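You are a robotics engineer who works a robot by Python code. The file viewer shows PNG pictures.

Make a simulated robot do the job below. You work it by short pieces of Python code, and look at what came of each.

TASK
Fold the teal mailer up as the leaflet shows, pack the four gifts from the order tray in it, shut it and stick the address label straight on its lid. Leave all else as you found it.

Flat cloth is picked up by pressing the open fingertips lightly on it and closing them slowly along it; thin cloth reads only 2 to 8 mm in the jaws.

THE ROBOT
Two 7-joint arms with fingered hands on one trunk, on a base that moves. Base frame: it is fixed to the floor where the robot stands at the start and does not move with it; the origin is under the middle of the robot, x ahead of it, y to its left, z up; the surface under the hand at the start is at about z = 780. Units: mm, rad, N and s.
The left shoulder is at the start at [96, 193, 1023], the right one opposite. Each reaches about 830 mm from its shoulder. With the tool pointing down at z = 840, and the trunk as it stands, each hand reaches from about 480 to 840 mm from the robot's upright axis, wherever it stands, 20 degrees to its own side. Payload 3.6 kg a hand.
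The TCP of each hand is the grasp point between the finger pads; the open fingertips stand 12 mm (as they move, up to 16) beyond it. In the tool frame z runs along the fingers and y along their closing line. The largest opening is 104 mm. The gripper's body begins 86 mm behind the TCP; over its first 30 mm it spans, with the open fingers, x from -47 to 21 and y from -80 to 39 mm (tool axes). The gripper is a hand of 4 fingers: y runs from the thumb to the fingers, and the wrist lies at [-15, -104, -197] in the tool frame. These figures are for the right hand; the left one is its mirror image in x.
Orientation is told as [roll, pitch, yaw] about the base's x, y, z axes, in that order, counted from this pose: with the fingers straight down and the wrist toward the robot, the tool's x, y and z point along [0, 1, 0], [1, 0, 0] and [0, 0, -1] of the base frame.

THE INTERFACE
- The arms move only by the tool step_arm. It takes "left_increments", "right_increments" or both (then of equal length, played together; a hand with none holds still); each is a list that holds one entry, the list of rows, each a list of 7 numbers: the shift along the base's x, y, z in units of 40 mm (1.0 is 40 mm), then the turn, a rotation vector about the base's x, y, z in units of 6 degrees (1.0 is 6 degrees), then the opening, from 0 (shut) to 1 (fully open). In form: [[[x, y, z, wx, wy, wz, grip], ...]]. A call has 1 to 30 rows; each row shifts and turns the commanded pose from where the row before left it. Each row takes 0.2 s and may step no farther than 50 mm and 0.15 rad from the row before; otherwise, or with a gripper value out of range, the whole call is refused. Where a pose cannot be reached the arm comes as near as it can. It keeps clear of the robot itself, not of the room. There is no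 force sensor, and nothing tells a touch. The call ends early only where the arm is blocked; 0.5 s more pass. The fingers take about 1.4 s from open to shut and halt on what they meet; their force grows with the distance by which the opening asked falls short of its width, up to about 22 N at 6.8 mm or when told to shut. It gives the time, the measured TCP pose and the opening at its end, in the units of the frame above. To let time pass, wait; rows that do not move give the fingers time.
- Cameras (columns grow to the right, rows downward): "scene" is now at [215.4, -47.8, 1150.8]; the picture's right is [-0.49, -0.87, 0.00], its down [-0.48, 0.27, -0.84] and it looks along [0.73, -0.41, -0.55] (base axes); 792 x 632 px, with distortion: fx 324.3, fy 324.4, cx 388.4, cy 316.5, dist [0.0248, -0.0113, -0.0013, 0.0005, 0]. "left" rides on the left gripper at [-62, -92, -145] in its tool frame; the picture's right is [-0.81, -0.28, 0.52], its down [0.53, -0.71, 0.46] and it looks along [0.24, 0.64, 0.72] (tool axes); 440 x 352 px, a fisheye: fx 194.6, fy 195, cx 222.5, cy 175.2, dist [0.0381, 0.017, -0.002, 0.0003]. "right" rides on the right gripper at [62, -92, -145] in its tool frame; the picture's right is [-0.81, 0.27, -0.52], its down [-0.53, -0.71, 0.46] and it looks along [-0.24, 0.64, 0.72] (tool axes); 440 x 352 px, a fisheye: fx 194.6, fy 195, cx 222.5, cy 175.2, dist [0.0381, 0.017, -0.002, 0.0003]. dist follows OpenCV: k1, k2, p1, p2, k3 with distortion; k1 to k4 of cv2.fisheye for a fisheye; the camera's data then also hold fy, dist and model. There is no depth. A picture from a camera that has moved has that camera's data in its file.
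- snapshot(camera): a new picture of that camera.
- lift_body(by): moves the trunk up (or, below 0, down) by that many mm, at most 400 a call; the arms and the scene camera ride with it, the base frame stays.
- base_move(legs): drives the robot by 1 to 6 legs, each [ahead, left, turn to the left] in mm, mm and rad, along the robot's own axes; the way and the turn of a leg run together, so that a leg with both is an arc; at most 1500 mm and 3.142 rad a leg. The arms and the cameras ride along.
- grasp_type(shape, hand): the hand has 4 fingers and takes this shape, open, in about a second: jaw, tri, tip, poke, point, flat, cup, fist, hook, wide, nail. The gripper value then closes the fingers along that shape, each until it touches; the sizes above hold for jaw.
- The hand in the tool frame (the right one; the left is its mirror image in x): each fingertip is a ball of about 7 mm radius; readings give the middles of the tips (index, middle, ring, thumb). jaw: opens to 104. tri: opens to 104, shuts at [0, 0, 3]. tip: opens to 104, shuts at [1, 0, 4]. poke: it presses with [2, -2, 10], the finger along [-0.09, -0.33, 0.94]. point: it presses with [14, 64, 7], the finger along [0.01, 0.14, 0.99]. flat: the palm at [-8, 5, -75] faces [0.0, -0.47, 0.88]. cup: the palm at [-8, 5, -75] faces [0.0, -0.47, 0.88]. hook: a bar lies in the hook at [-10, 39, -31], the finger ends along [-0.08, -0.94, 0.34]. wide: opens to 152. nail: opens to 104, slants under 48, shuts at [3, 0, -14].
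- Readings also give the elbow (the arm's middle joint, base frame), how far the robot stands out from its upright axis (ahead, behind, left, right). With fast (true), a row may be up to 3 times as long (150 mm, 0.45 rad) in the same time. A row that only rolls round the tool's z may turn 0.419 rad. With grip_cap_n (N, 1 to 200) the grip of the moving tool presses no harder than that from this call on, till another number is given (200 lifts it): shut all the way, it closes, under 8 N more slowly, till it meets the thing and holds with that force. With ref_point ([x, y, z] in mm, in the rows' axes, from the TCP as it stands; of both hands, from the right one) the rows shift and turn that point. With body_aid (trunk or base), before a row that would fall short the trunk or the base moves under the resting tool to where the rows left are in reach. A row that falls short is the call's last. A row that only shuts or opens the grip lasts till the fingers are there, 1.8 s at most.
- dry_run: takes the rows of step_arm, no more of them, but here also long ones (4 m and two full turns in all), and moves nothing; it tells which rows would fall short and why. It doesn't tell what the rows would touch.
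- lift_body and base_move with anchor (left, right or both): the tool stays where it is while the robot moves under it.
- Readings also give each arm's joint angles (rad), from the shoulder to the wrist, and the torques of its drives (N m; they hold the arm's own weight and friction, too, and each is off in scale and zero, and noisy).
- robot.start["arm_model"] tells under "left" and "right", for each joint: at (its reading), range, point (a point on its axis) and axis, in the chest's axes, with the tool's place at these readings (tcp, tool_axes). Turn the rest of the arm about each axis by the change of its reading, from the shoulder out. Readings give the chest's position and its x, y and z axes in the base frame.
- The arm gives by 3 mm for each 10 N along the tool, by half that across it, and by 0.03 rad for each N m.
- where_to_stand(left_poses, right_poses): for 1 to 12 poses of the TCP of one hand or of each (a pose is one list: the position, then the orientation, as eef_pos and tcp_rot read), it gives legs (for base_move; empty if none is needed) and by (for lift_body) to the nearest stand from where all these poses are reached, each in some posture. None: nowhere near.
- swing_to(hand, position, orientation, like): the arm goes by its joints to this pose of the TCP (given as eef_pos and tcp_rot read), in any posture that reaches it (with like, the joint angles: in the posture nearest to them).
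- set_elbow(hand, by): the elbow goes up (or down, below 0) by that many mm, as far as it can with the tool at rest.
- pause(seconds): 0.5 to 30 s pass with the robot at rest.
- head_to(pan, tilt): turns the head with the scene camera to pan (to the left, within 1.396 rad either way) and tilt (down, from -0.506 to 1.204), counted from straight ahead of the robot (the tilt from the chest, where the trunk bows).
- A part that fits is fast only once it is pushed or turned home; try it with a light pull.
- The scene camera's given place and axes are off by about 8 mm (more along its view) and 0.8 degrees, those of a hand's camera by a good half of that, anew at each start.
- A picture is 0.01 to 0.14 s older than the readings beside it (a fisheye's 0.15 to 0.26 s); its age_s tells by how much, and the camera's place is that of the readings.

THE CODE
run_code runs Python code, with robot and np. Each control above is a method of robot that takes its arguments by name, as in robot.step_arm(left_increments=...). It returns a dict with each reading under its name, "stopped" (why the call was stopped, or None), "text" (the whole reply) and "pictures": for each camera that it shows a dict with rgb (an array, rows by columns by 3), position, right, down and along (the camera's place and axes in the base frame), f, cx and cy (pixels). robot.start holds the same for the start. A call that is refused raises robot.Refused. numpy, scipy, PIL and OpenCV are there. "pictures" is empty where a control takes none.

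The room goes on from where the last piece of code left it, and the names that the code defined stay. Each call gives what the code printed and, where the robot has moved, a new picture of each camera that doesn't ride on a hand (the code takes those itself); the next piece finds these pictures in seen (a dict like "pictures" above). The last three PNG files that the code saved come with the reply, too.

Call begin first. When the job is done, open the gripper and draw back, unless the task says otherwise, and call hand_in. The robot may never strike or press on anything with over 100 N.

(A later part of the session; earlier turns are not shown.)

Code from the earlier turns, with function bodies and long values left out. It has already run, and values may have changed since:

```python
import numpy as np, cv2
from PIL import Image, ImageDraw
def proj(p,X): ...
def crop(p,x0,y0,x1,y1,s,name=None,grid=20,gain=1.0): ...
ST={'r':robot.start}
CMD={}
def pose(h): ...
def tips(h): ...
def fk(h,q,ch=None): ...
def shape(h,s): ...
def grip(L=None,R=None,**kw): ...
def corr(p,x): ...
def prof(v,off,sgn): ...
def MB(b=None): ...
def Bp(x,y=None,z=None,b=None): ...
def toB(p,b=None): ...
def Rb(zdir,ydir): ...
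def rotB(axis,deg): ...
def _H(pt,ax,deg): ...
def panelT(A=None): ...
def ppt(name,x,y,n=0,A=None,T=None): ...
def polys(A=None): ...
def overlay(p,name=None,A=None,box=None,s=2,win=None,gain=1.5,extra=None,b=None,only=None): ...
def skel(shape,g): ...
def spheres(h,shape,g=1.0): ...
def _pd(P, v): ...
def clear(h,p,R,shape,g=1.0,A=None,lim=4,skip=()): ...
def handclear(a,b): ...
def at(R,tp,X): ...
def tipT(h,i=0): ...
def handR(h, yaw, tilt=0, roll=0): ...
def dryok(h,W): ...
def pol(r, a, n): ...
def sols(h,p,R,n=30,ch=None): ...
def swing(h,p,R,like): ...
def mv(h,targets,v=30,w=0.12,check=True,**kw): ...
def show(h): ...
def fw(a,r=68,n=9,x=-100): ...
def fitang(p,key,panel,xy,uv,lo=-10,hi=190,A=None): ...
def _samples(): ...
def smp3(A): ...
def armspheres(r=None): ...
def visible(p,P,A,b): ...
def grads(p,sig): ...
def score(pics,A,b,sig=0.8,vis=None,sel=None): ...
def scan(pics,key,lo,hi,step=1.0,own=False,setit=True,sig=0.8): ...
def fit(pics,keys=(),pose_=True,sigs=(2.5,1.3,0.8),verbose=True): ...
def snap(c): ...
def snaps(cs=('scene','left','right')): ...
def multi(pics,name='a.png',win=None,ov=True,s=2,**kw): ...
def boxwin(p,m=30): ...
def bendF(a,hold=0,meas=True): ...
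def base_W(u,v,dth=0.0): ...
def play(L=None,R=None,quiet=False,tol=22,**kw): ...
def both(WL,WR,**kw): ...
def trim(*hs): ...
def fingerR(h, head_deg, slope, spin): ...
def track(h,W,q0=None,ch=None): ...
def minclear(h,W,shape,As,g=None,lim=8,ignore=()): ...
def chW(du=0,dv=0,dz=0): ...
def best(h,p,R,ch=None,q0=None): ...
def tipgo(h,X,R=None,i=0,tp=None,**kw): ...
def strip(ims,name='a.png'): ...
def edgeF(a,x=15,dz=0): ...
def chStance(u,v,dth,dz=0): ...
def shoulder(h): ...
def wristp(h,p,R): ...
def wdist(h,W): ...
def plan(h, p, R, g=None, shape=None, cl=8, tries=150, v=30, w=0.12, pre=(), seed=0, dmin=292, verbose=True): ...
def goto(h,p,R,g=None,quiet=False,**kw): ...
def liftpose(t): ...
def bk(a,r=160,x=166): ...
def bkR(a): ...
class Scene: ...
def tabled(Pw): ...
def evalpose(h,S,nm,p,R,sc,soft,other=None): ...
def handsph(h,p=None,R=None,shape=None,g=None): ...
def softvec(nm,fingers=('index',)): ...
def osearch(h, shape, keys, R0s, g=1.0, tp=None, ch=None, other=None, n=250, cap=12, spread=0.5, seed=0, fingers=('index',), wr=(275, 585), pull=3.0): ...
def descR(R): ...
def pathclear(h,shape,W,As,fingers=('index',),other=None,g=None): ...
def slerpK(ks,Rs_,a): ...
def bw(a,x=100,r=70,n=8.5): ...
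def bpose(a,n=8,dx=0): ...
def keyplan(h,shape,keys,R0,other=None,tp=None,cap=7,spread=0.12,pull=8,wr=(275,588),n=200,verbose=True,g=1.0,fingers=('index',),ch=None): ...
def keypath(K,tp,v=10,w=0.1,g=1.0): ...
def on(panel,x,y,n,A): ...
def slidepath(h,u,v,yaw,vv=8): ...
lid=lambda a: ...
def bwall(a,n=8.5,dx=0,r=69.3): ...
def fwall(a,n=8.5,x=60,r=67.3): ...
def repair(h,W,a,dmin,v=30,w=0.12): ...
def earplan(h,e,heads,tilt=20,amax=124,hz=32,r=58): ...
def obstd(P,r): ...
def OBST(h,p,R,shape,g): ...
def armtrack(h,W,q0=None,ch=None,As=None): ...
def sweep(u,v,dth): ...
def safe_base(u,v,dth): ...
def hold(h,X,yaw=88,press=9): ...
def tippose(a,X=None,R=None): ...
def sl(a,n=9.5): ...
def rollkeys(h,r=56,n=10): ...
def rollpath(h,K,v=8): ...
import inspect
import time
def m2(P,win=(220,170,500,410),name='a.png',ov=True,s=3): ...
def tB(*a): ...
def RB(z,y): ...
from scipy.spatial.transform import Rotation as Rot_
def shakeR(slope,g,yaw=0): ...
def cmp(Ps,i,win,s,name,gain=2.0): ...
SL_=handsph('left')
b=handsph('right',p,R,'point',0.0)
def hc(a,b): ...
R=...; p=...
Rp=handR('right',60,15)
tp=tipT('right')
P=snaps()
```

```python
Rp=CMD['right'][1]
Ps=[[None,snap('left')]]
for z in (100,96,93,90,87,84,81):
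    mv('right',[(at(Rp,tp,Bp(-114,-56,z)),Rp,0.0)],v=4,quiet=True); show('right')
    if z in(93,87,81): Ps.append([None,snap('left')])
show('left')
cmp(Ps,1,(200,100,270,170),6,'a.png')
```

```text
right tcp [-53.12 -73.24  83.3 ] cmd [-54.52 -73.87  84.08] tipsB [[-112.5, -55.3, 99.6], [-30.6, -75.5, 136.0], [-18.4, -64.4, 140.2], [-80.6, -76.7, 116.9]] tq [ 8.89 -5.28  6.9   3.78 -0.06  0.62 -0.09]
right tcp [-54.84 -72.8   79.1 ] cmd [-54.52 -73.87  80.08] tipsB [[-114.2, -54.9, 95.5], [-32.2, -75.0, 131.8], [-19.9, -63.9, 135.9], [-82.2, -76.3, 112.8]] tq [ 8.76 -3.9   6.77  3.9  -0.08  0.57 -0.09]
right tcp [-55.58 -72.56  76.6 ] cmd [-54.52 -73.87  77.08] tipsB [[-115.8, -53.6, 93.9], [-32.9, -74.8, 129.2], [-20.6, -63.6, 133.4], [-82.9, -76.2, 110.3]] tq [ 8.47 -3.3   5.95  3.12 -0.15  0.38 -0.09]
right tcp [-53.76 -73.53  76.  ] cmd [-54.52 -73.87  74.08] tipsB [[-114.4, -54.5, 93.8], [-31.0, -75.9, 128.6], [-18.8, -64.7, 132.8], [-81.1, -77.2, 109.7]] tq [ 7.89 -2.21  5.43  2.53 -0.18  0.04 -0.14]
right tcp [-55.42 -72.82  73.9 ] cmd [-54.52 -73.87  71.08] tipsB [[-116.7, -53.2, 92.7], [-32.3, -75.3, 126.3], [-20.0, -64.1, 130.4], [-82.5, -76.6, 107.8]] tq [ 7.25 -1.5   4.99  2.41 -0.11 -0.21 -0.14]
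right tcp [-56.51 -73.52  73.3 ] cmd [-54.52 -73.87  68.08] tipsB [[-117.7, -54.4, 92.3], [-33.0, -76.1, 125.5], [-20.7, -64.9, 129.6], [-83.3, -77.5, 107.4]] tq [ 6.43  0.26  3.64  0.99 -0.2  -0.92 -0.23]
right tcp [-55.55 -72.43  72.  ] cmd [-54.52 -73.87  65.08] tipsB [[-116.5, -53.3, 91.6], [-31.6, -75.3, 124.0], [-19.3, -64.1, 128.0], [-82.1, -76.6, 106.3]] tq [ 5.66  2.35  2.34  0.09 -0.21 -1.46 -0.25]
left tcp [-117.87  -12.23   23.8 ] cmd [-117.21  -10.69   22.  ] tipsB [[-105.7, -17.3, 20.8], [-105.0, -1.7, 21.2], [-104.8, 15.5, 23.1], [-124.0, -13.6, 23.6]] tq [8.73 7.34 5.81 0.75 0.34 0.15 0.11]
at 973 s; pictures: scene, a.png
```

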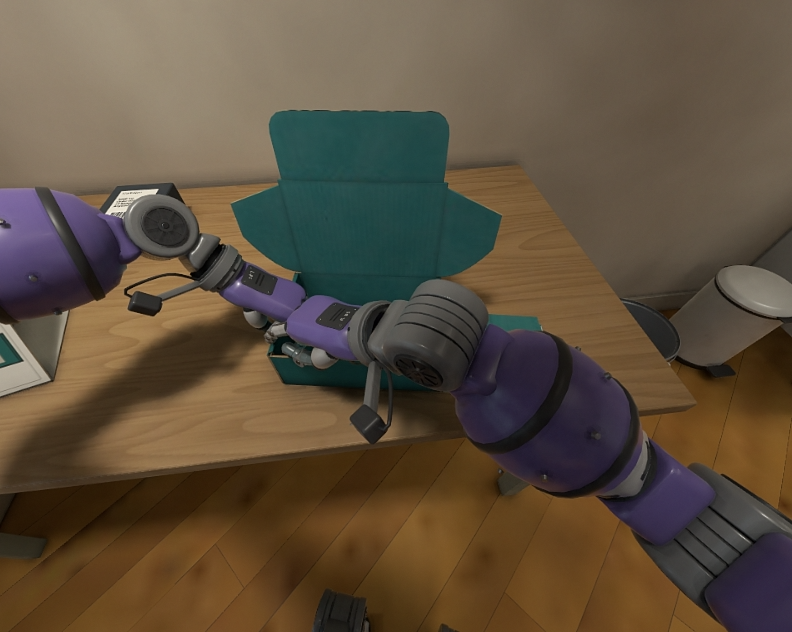

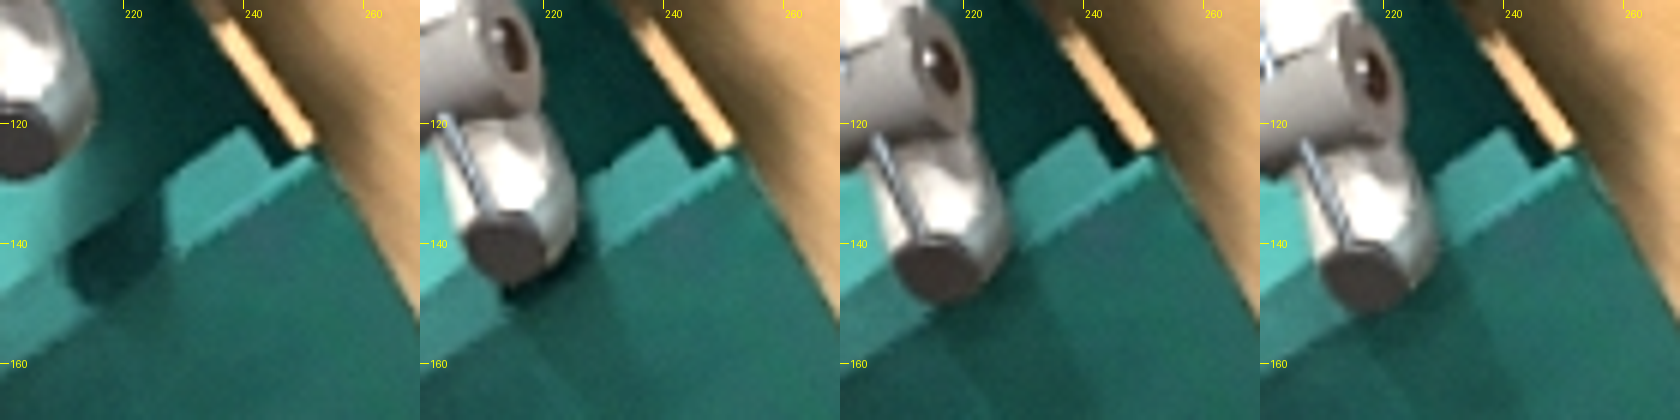

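```python
mv('right',[(at(Rp,tp,Bp(-112,-56,125)),Rp,0.0)],v=8,quiet=True)
CAMT={'right':np.array([62,-92,-145.]),'left':np.array([-62,-92,-145.])}
def camax(h):
    s=1 if h=='right' else -1
    return np.array([[-0.81,0.275*s,-0.52*s],[-0.53*s,-0.71,0.46],[-0.24*s,0.64,0.72]])
def viewsearch(h,target,lo,hi,shp='fist',g=0.0,n=4000,seed=0,other=None,cl=10,top=5,maxang=48):
    rng=np.random.default_rng(seed); C=camax(h); s=1 if h=='right' else -1; out=[]
    Rs_=Rot_.random(n*6,random_state=seed).as_matrix(); T=Bp(target); cnt=0
    for R in Rs_:
        c=Bp(rng.uniform(lo,hi)); d=R.T@(T-c); dist=np.linalg.norm(d); d=C@d/dist
        ang=np.degrees(np.arccos(d[2]))
        if ang>maxang or s*d[0]>-0.12: continue
        if abs(d[1])>0.62: continue
        p=c-R@CAMT[h]; w=toB(p+R@np.array([-15*s,-104,-197]))
        if w[2]<140 or toB(p)[2]<60: continue
        sp=handsph(h,p,R,shp,g)
        if other is not None and hc(other,sp)<15: continue
        if clear(h,p,R,shp,g,lim=cl): continue
        b=best(h,p,R); cnt+=1
        if b[0] is None or b[1]<0.25: continue
        out.append((dist+0.5*ang,p,R,np.round(toB(c)),round(dist),round(ang),b[1]))
        if cnt>120: break
    out.sort(key=lambda x:x[0]); return out[:top]
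t0=time.time()
V=viewsearch('right',(-110,-42,2),(-50,-70,95),(50,-20,150),other=handsph('left'),n=2500)
for v in V: print(v[3:],np.round(toB(v[1])),np.round(MB().T@v[2][:,2],2))
V2=viewsearch('right',(-110,42,2),(-50,15,95),(50,55,150),other=handsph('left'),n=2500)
for v in V2: print(v[3:],np.round(toB(v[1])),np.round(MB().T@v[2][:,2],2))
print(time.time()-t0)
```

```text
Traceback (most recent call last):
  File "code141", line 25, in <module>
    V=viewsearch('right',(-110,-42,2),(-50,-70,95),(50,-20,150),other=handsph('left'),n=2500)
  File "code141", line 16, in viewsearch
    sp=handsph(h,p,R,shp,g)
IndexError: list index out of range
at 975 s; pictures: scene
```

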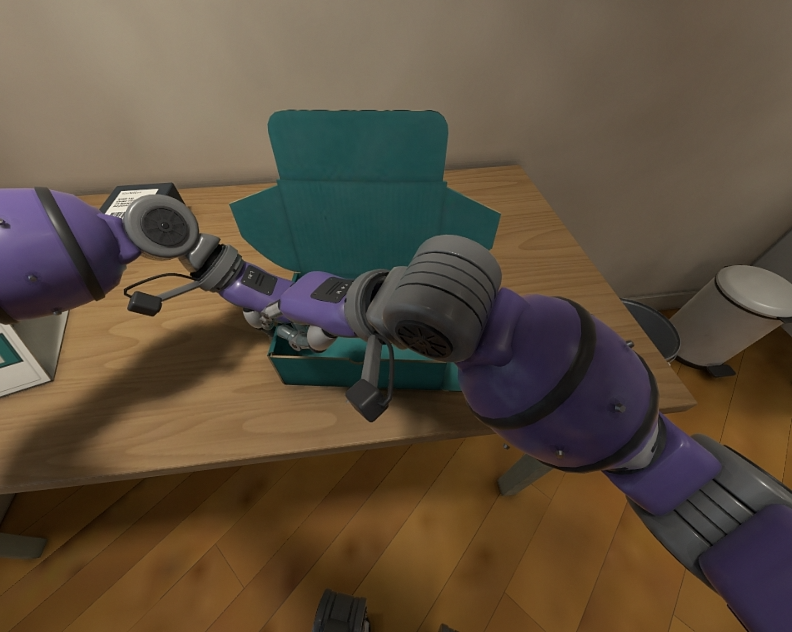

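```python
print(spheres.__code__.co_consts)
t0=time.time()
V=viewsearch('right',(-110,-42,2),(-50,-70,95),(70,-20,160),shp='point',other=handsph('left'),n=4000,maxang=55)
for v in V: print(v[3:],np.round(toB(v[1])),np.round(MB().T@v[2][:,2],2))
V2=viewsearch('right',(-110,42,2),(-50,5,95),(70,55,160),shp='point',other=handsph('left'),n=4000,maxang=55)
for v in V2: print(v[3:],np.round(toB(v[1])),np.round(MB().T@v[2][:,2],2))
print(time.time()-t0)
```

```text
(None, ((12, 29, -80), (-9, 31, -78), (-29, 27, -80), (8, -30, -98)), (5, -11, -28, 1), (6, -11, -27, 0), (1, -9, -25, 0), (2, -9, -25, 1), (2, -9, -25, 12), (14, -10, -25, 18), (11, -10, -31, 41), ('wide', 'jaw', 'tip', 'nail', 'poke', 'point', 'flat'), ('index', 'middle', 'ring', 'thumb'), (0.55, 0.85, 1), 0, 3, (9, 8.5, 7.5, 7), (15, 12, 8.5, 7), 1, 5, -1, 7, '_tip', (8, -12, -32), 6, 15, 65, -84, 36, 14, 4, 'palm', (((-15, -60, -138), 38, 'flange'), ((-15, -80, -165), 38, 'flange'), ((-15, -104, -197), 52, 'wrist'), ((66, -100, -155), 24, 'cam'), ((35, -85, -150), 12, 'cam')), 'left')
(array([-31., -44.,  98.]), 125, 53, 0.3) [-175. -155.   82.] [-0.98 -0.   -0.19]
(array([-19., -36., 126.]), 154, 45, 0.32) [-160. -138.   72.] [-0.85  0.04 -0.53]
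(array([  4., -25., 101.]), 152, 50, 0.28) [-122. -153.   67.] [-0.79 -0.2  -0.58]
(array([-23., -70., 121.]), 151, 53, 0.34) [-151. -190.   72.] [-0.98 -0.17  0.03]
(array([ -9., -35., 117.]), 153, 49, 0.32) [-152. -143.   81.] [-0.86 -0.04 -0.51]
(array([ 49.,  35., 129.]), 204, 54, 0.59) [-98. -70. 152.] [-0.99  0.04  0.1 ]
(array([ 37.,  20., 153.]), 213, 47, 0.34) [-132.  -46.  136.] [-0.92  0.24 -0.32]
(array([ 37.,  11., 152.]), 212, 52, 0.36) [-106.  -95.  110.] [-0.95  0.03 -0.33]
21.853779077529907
at 975 s; pictures: none, as the robot has not moved
```

```python
v=V[1]
goto('right',v[1],v[2],0.0)
P=snaps(); m2(P)
def around(p,X,r,s,name,gain=2.5):
    u=proj(p,Bp(X))[0]; x0,y0=int(u[0]-r),int(u[1]-r)
    return crop(p,max(x0,0),max(y0,0),x0+2*r,y0+2*r,s,name,gain=gain)
around(P[2],(-110,-30,10),55,9,'c.png')
```

```text
right p [ 468.2 -296.5  850.7] err [ 0.17  0.35 -0.96] rerr [-0.33  0.14 -0.05] w 95.6
at 980 s; pictures: scene, a.png, b.png, c.png
```

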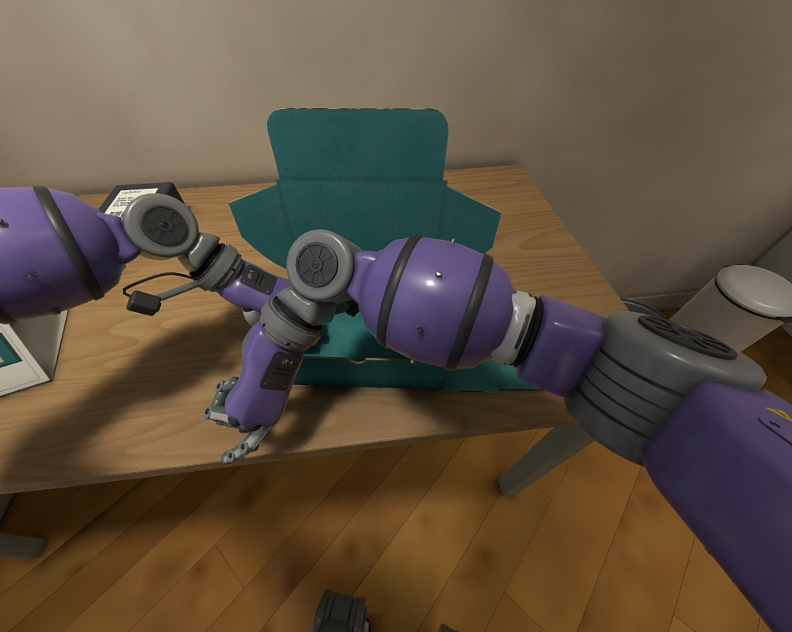

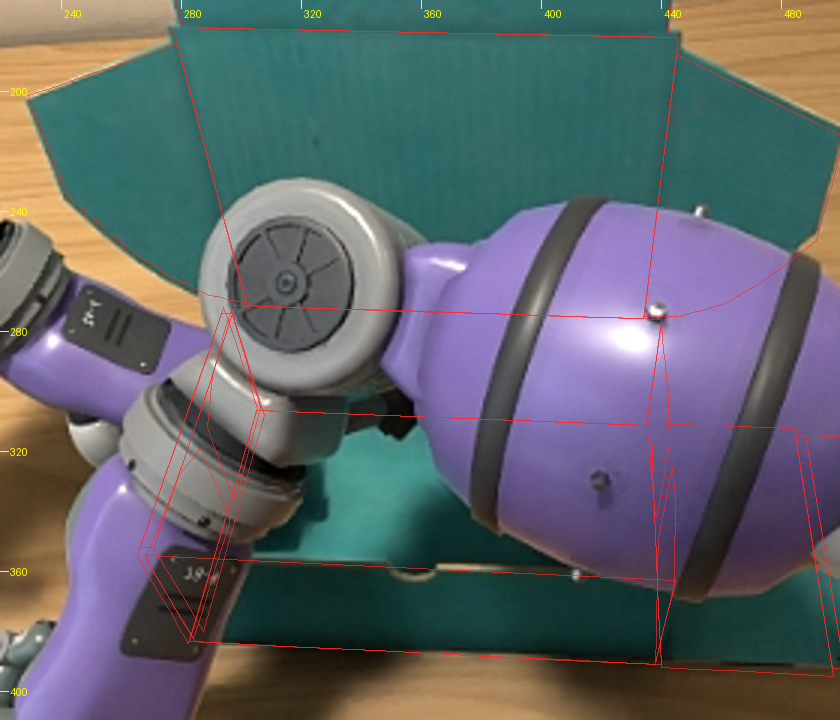

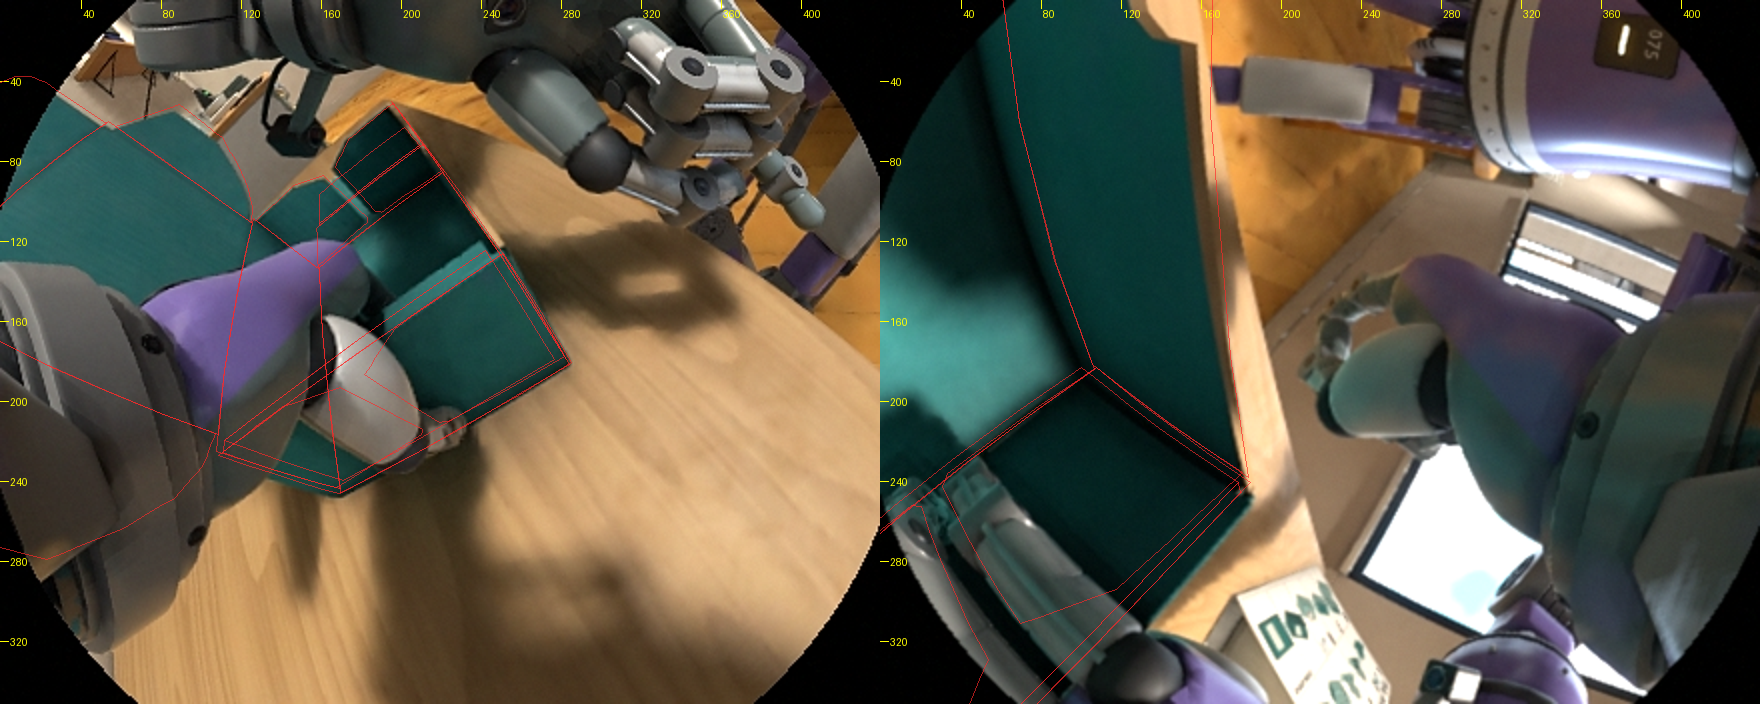

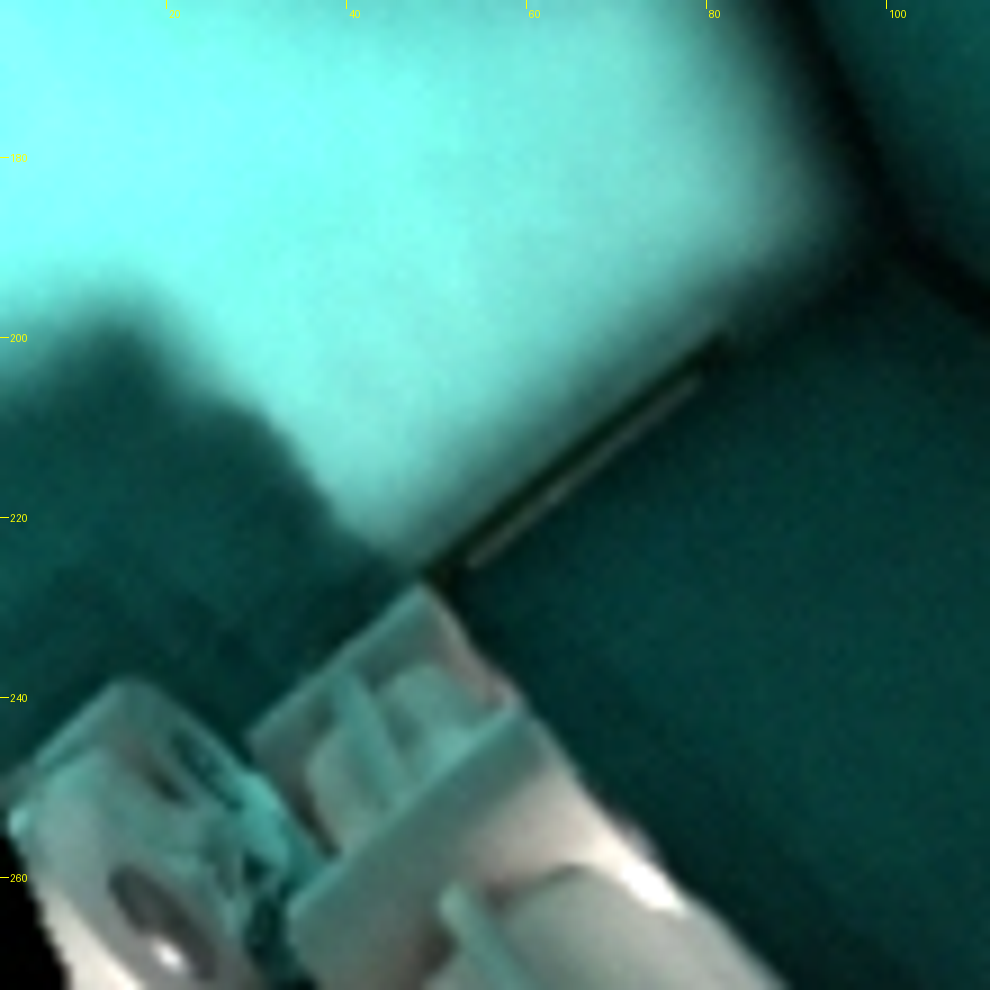

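```python
Ps=[[None,None,P[2]]]
pL,RL=CMD['left'][:2]
for g in (0.12,0.17,0.22,0.30):
    play(L=[(pL,RL,g)]*3,quiet=True); show('left'); Ps.append([None,None,snap('right')])
def cmp2(Ps,i,win,s,name,gain=2.0,ncol=3):
    ims=[crop(Q[i],*win,s,None,gain=gain) for Q in Ps]; w,h_=ims[0].size; nr=(len(ims)+ncol-1)//ncol
    im=Image.new('RGB',(w*min(ncol,len(ims)),h_*nr))
    for j,k in enumerate(ims): im.paste(k,((j%ncol)*w,(j//ncol)*h_))
    im.save(name)
cmp2(Ps,2,(30,170,110,240),7,'a.png',gain=3.5)
cmp2([Ps[0],Ps[-1]],2,(30,150,210,330),4,'b.png',gain=2.5)
```

```text
left tcp [-117.79  -12.18   23.7 ] cmd [-117.21  -10.69   22.  ] tipsB [[-104.8, -17.4, 20.0], [-104.1, -0.0, 20.7], [-104.6, 16.8, 22.6], [-125.7, -12.6, 22.8]] tq [ 9.02  7.57  6.16  0.05  0.19 -0.18 -0.02]
left tcp [-120.11  -13.2    20.8 ] cmd [-117.21  -10.69   22.  ] tipsB [[-108.0, -19.2, 17.2], [-104.8, -2.2, 17.6], [-106.5, 15.2, 20.2], [-128.0, -13.6, 19.9]] tq [ 9.77  6.89  7.02  0.78  0.61 -0.4  -0.02]
left tcp [-119.72  -13.07   21.1 ] cmd [-117.21  -10.69   22.  ] tipsB [[-104.0, -18.3, 17.9], [-103.0, -2.6, 18.0], [-103.3, 15.5, 20.6], [-131.6, -13.4, 20.4]] tq [ 9.88  7.21  6.58  0.57  0.49 -0.21  0.02]
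left tcp [-119.8   -13.12   21.1 ] cmd [-117.21  -10.69   22.  ] tipsB [[-96.9, -19.2, 17.1], [-95.3, -2.4, 16.6], [-97.4, 14.8, 21.2], [-142.8, -13.6, 17.6]] tq [ 9.64  7.1   6.82  0.7   0.48 -0.19  0.01]
at 984 s; pictures: scene, a.png, b.png
```

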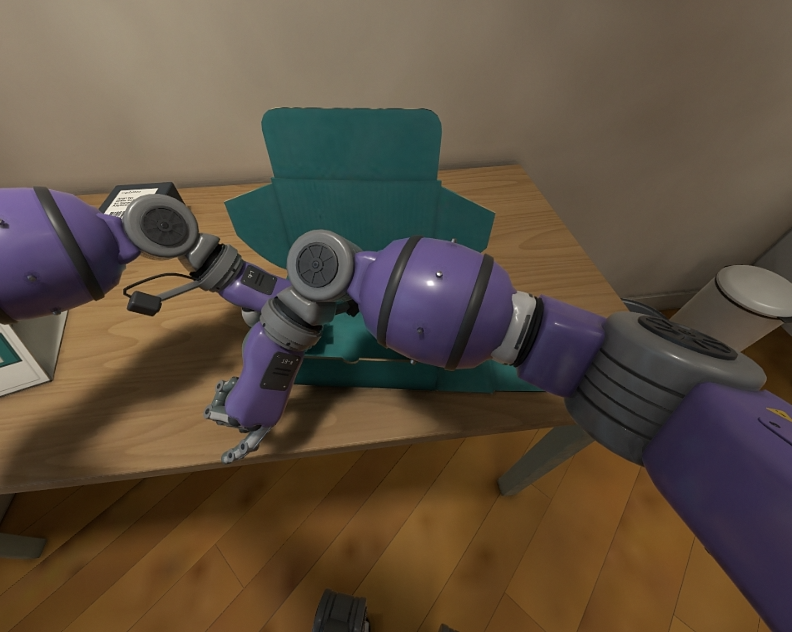

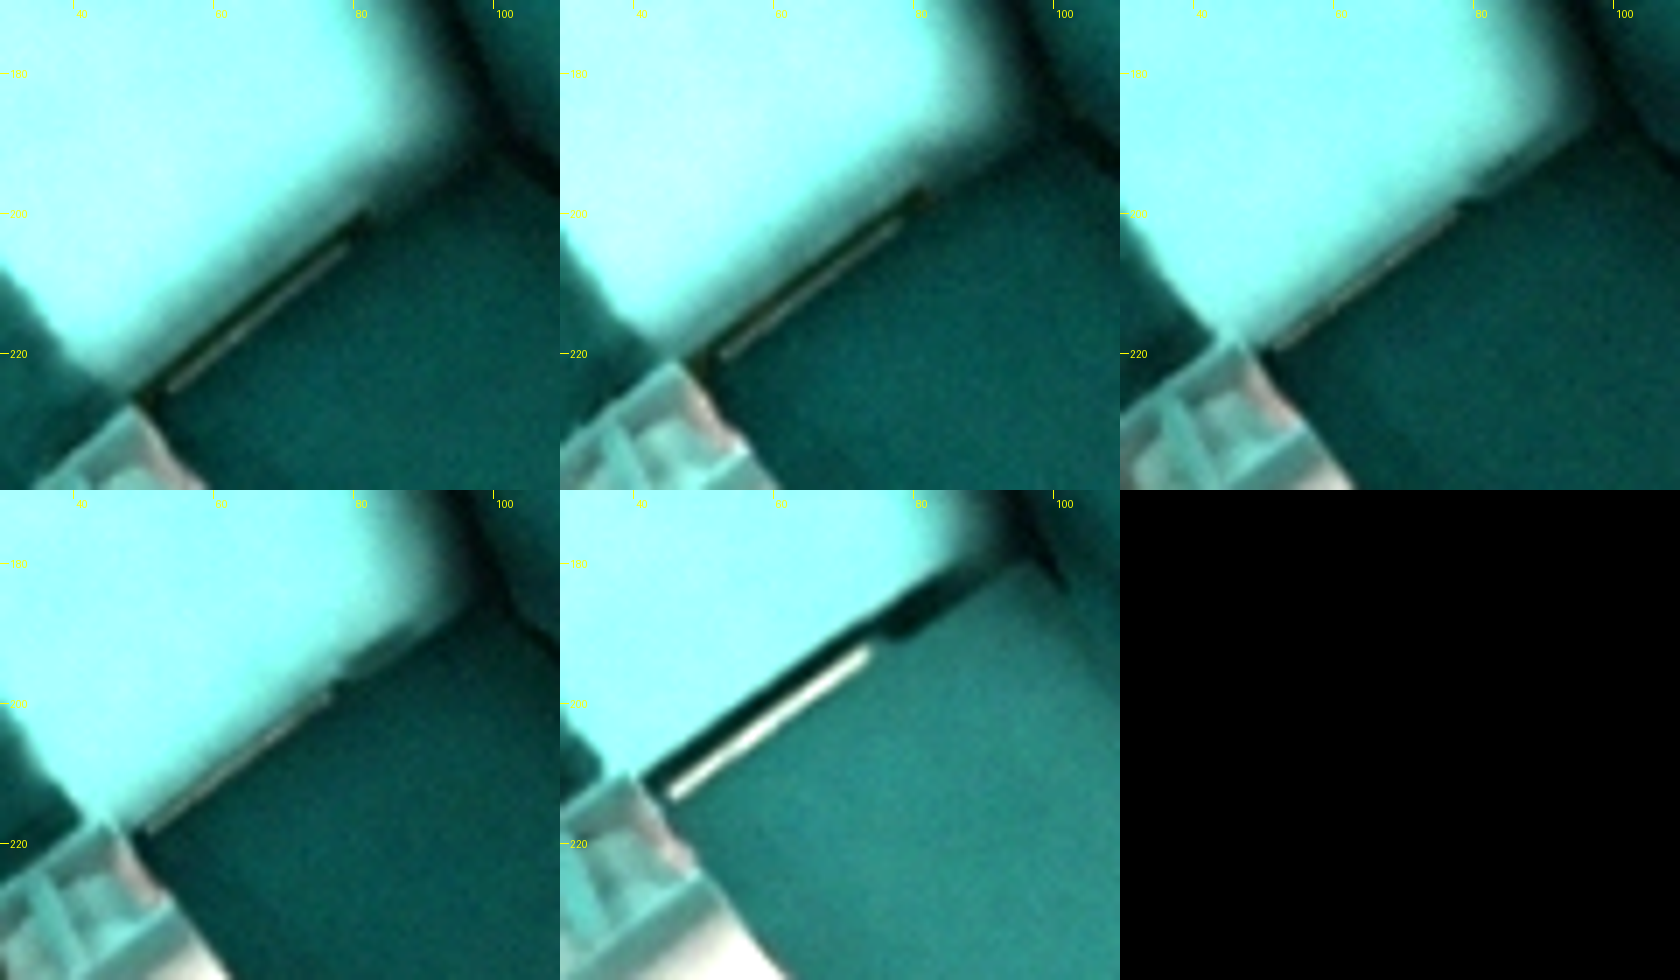

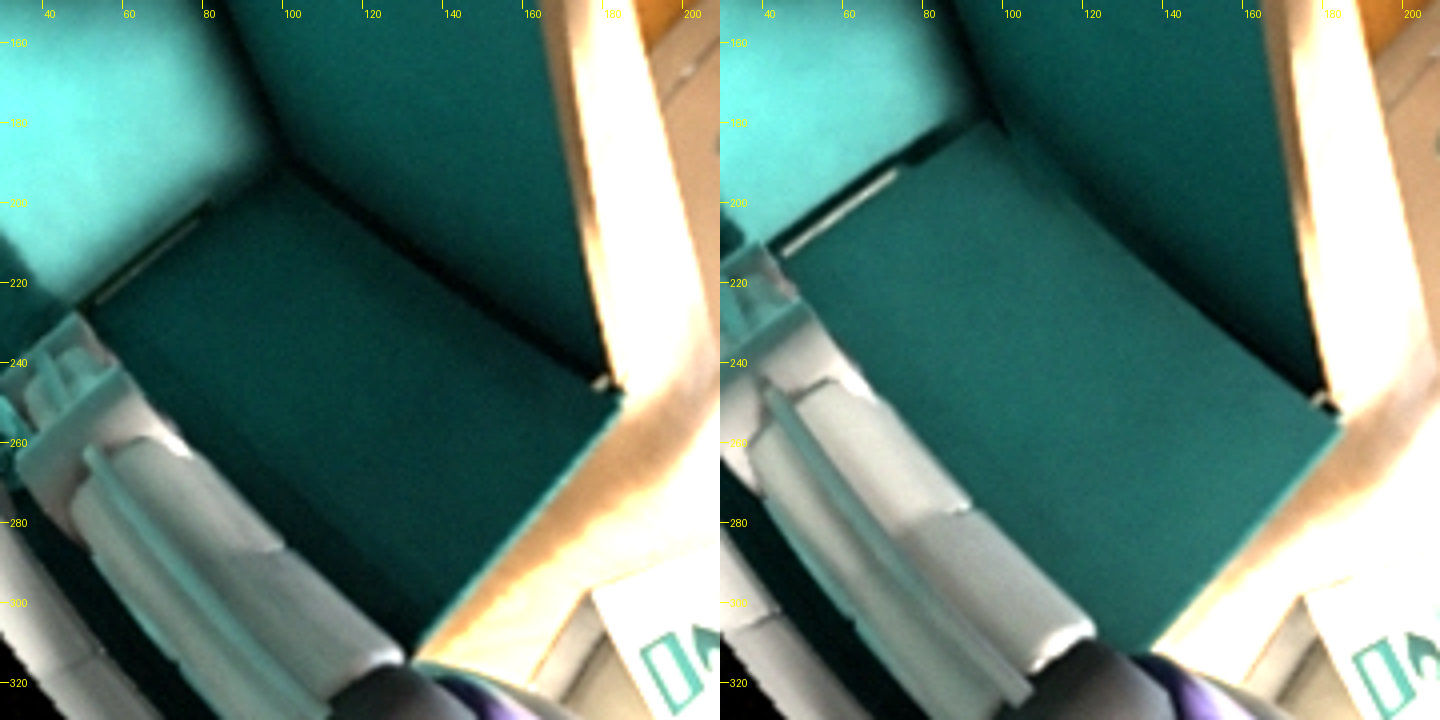

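```python
play(L=[(pL,RL,g) for g in (0.22,0.14,0.0)],quiet=True); grip(L=0.0); show('left')
P=snaps(); Pq=P
around(P[2],(-112,-42,10),40,10,'c.png',gain=3)
V=viewsearch('right',(-115,-73,84),(-122,-165,110),(-105,-130,135),shp='point',other=handsph('left'),n=3000,maxang=45)
for v in V: print(v[3:],np.round(toB(v[1])),np.round(MB().T@v[2][:,2],2))
```

```text
left p [ 551.  -398.9  800.9] err [-0.63  3.49 -1.1 ] rerr [ 0.18 -0.04  0.29] w 11.1
left tcp [-119.8   -13.12   20.9 ] cmd [-117.21  -10.69   22.  ] tipsB [[-109.5, -19.2, 16.6], [-108.7, -1.8, 17.5], [-106.8, 13.3, 22.1], [-127.6, -13.9, 20.6]] tq [10.12  6.9   6.77  0.8   0.52 -0.27  0.01]
(array([-110., -136.,  111.]), 68, 43, 0.3) [-39.  30. 139.] [ 0.25  0.85 -0.47]
(array([-109., -140.,  112.]), 73, 44, 0.32) [-74.  35. 152.] [ 0.01  0.92 -0.4 ]
(array([-108., -146.,  112.]), 79, 42, 0.3) [-71.  25. 164.] [ 0.26  0.9  -0.35]
(array([-108., -137.,  134.]), 82, 40, 0.26) [-6.  1. 73.] [ 0.23  0.51 -0.83]
(array([-105., -149.,  115.]), 82, 41, 0.26) [-54.  22. 157.] [ 0.39  0.83 -0.4 ]
at 986 s; pictures: scene, c.png
```

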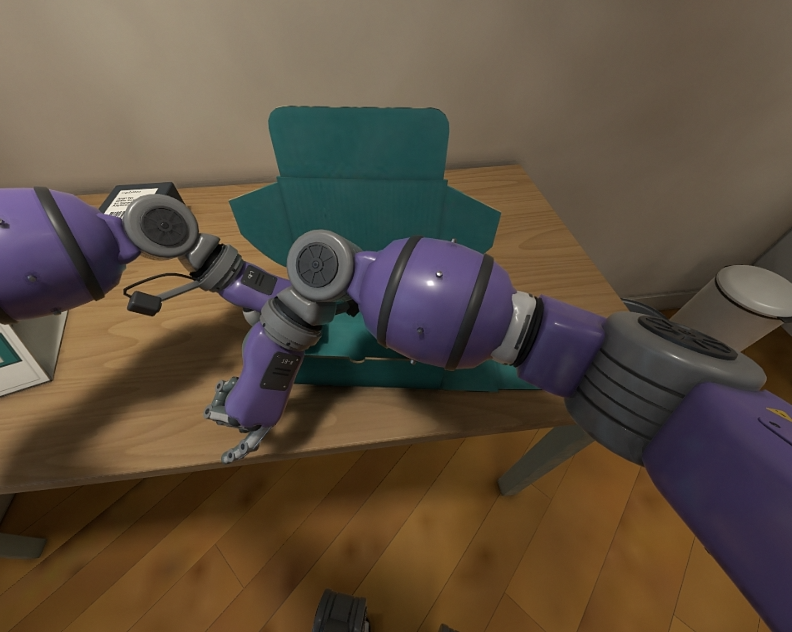

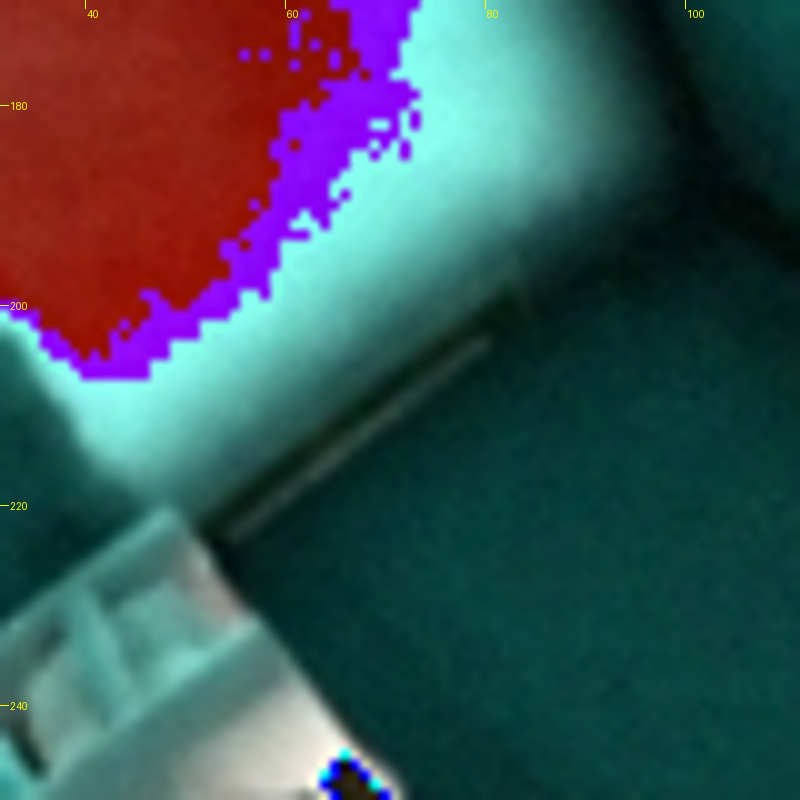

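```python
v=V[1]
goto('right',v[1],v[2],0.0)
P=snaps(); m2(P)
around(P[2],(-116,-73,80),40,12,'c.png',gain=1.8)
```

```text
right p [ 567.5 -464.3  930.5] err [ 1.18 -1.11 -1.03] rerr [ 0.04 -0.24 -0.05] w 95.6
at 992 s; pictures: scene, a.png, b.png, c.png
```

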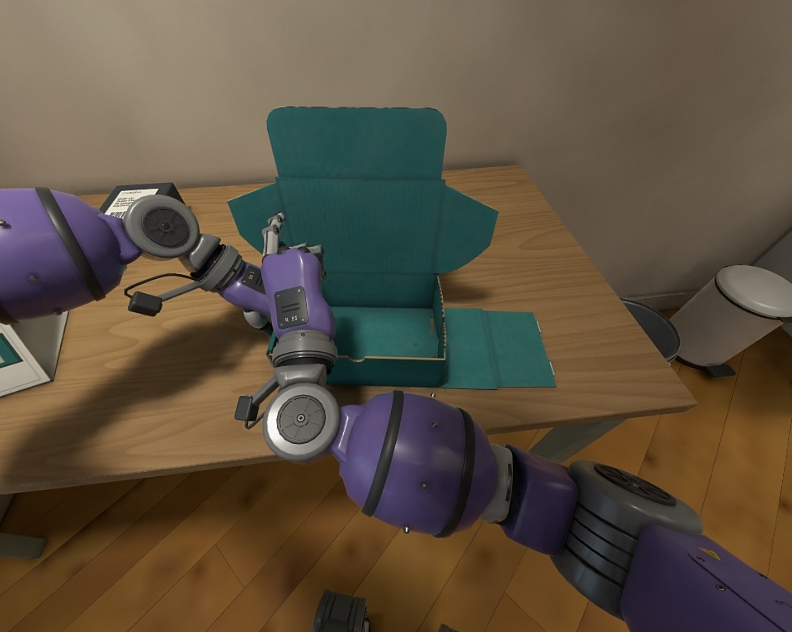

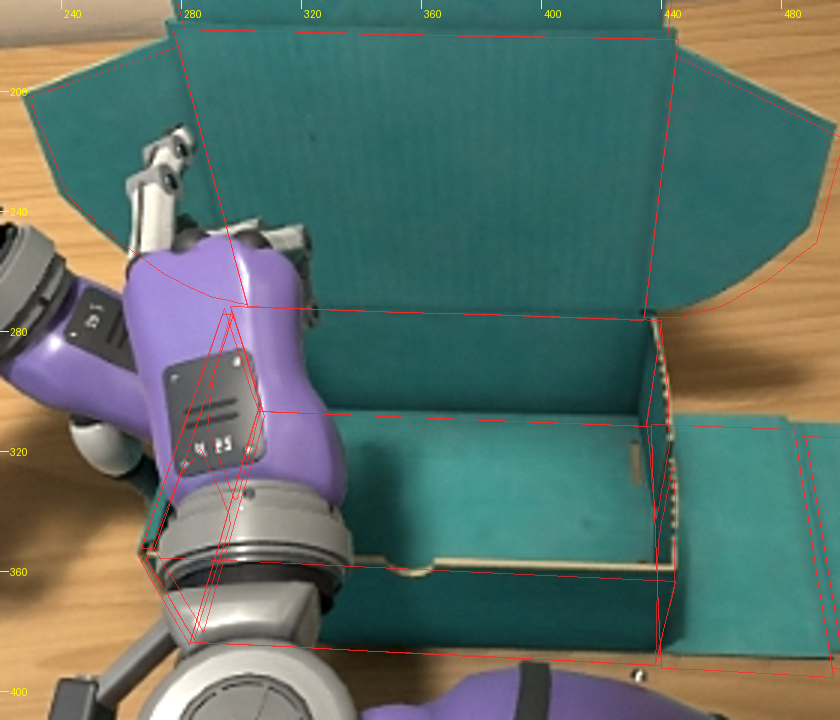

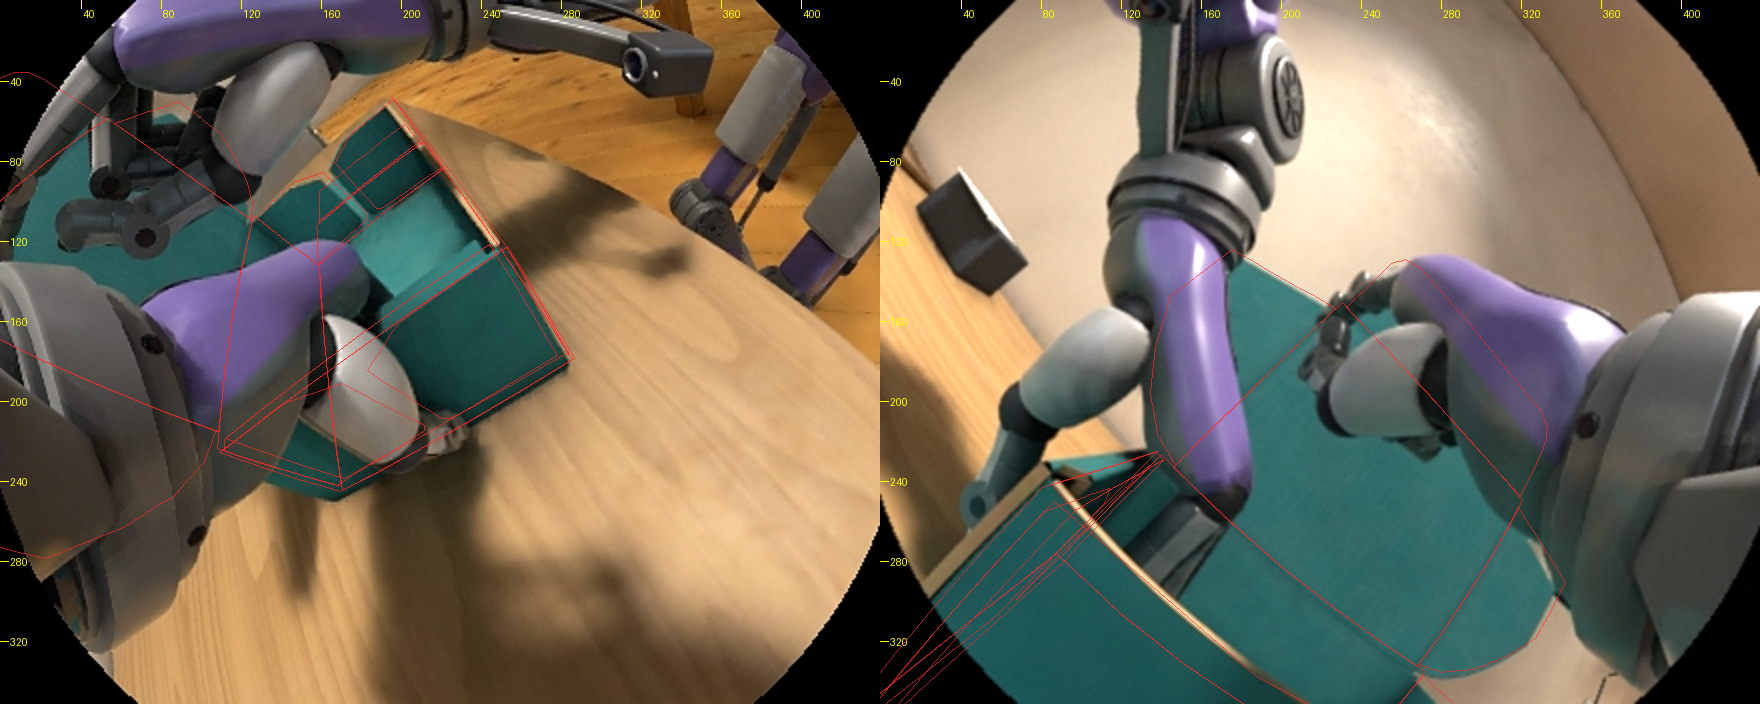

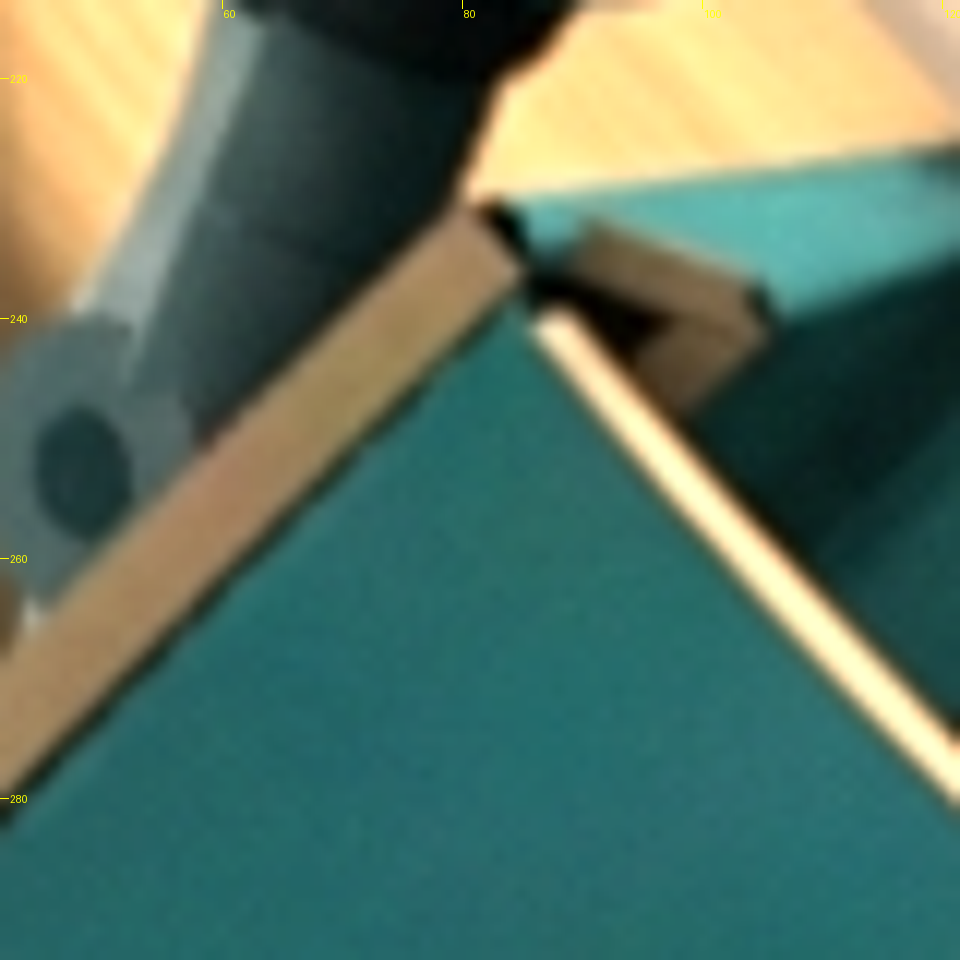

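```python
fit(P,keys=('F','B','LID','FR','BR')); show('left')
def Q(h): return np.array(ST['r'][h+'_joint angles'])
def TQ(h): return np.array(ST['r'][h+'_joint torques'])
def force(h,tq0,X=None):
    q=Q(h); p0,R0=fk(h,q)[:2]; X=p0 if X is None else X; loc=R0.T@(X-p0); J=[]
    for i in range(7):
        q2=q.copy(); q2[i]+=1e-4; p,R=fk(h,q2)[:2]; J.append((p+R@loc-X)/1e-4/1000)
    J=np.array(J); F=np.linalg.lstsq(J,TQ(h)-tq0,rcond=None)[0]
    return np.round(MB().T@F,1)
print(fk('right',Q('right'))[0],pose('right')[0])
# left hand: regrip higher and further back, light pinch
stack=np.mean([toB(t) for t in tips('left')[:2]],axis=0)[0]*0.5+toB(tips('left')[3])[0]*0.5 if np.shape(tips('left'))==(4,3) else None
print('stack centre',stack, np.shape(tips('left')))
Rp=handR('right',70,6)
print(hc(handsph('left'),handsph('right',at(Rp,tp,Bp(-112,-56,90)),Rp,'point',0.0)))
goto('right',at(Rp,tp,Bp(-112,-56,110)),Rp,0.0)
show('right')
P=snaps(); fit(P,keys=('F','B','LID')); show('left'); show('right'); m2(P)
```

```text
BOX {'u': 72.1, 'v': 511.9, 'yaw': -19.6} {'F': 89.0, 'B': 87.3, 'LID': -2.4, 'FR': 86.4, 'BR': 87.5} score 336
left tcp [-117.78  -16.06   20.9 ] cmd [-114.86  -13.75   22.  ] tipsB [[-108.9, -21.5, 18.0], [-106.4, -5.4, 18.5], [-106.8, 12.7, 22.3], [-126.1, -15.7, 20.1]] tq [ 9.67  6.62  7.09  0.59  0.69 -0.38  0.01]
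[ 567.51 -464.07  931.11] [ 567.5 -464.3  930.5]
stack centre -116.86326150287073 (4, 3)
12.495581274840706
Traceback (most recent call last):
  File "code147", line 16, in <module>
    goto('right',at(Rp,tp,Bp(-112,-56,110)),Rp,0.0)
    ~~~~^^^^^^^^^^^^^^^^^^^^^^^^^^^^^^^^^^^^^^^^^^^
RuntimeError: no path 0.6666666666666666{'FL': ('index_tip', -1.6, 21), 'SL': ('index1', -8.2, 20), 'PL': ('index1', -8.2, 20), 'IL': ('thumb2', -4.5, 17), 'BL': ('index1', -2.1, 18)}
at 992 s; pictures: none, as the robot has not moved
```

```python
p,R=CMD['right'][:2]
mv('right',[(Bp(toB(p)+np.array([50,-25,40])),R)],quiet=True)
goto('right',at(Rp,tp,Bp(-60,-70,170)),Rp,0.0)
mv('right',[(at(Rp,tp,Bp(-112,-56,135)),Rp,0.0),(at(Rp,tp,Bp(-112,-56,110)),Rp,0.0)],v=15,quiet=True); trim('right')
P=snaps(); fit(P,keys=('F','B','LID')); show('left'); show('right'); m2(P)
```

```text
Traceback (most recent call last):
  File "code148", line 3, in <module>
    goto('right',at(Rp,tp,Bp(-60,-70,170)),Rp,0.0)
    ~~~~^^^^^^^^^^^^^^^^^^^^^^^^^^^^^^^^^^^^^^^^^^
RuntimeError: no path right hand would fall short: row 5, 6, 7, 8, 9, 10, 11, 12, 13 (row 5: joint 5 at its end (1 is at the shoulder); short by 5.0 mm and 0.122 rad; another posture of the arm reaches the last pose; with body_aid the robot looks for a place from which the rows are in reach)
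right fingertips at the last pose, as now bent (base frame): [[474.0, -420.0, 950.0], [429.0, -484.0, 1000.0], [437.0, -499.0, 1004.0], [445.0, -439.0, 974.0]]None
at 993 s; pictures: scene
```

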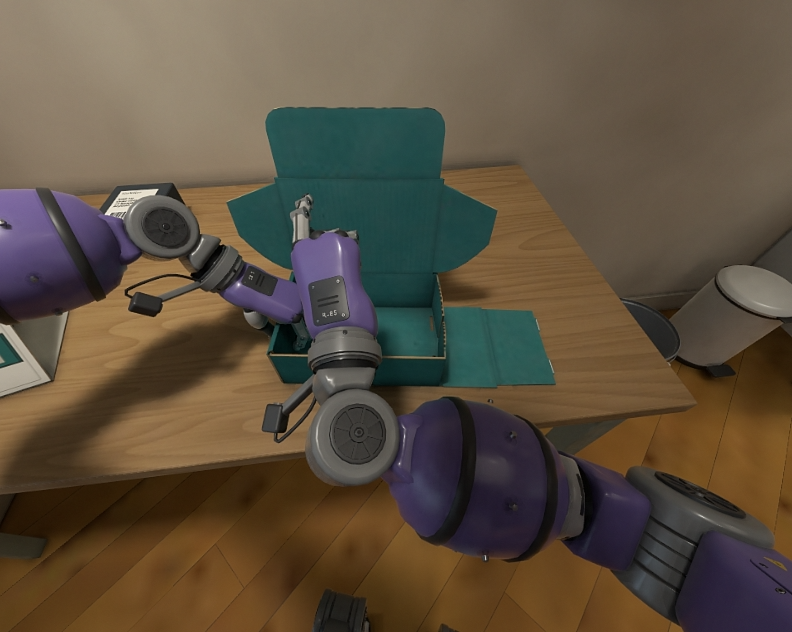

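```python
q=Q('right'); print(np.round(q,2)); RNG={h:np.array([j['range'] for j in robot.start['arm_model'][h]['joints']]) if 'joints' in robot.start['arm_model'][h] else None for h in('left','right')}
print(robot.start['arm_model']['right'].keys() if hasattr(robot.start['arm_model']['right'],'keys') else '', RNG['right'])
pt=at(Rp,tp,Bp(-40,-90,200))
S=sols('right',pt,Rp,n=30)
for s in S[:12]: print(s)
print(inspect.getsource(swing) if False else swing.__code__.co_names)
```

```text
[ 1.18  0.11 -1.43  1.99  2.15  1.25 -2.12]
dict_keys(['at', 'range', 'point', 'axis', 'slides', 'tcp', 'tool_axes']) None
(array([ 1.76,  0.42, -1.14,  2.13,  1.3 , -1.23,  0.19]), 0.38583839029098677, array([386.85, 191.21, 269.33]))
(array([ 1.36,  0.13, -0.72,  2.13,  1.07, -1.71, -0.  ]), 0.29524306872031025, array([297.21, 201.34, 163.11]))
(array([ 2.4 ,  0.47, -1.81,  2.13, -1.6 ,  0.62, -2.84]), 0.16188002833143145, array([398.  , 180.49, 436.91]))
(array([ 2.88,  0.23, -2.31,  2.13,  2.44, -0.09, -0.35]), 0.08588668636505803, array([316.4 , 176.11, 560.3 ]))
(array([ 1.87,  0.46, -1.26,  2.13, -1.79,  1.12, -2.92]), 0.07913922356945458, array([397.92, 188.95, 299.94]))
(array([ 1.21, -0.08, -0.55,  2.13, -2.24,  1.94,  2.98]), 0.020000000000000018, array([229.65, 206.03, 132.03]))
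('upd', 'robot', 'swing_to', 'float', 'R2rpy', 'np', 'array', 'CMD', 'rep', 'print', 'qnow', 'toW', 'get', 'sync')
at 993 s; pictures: none, as the robot has not moved
```

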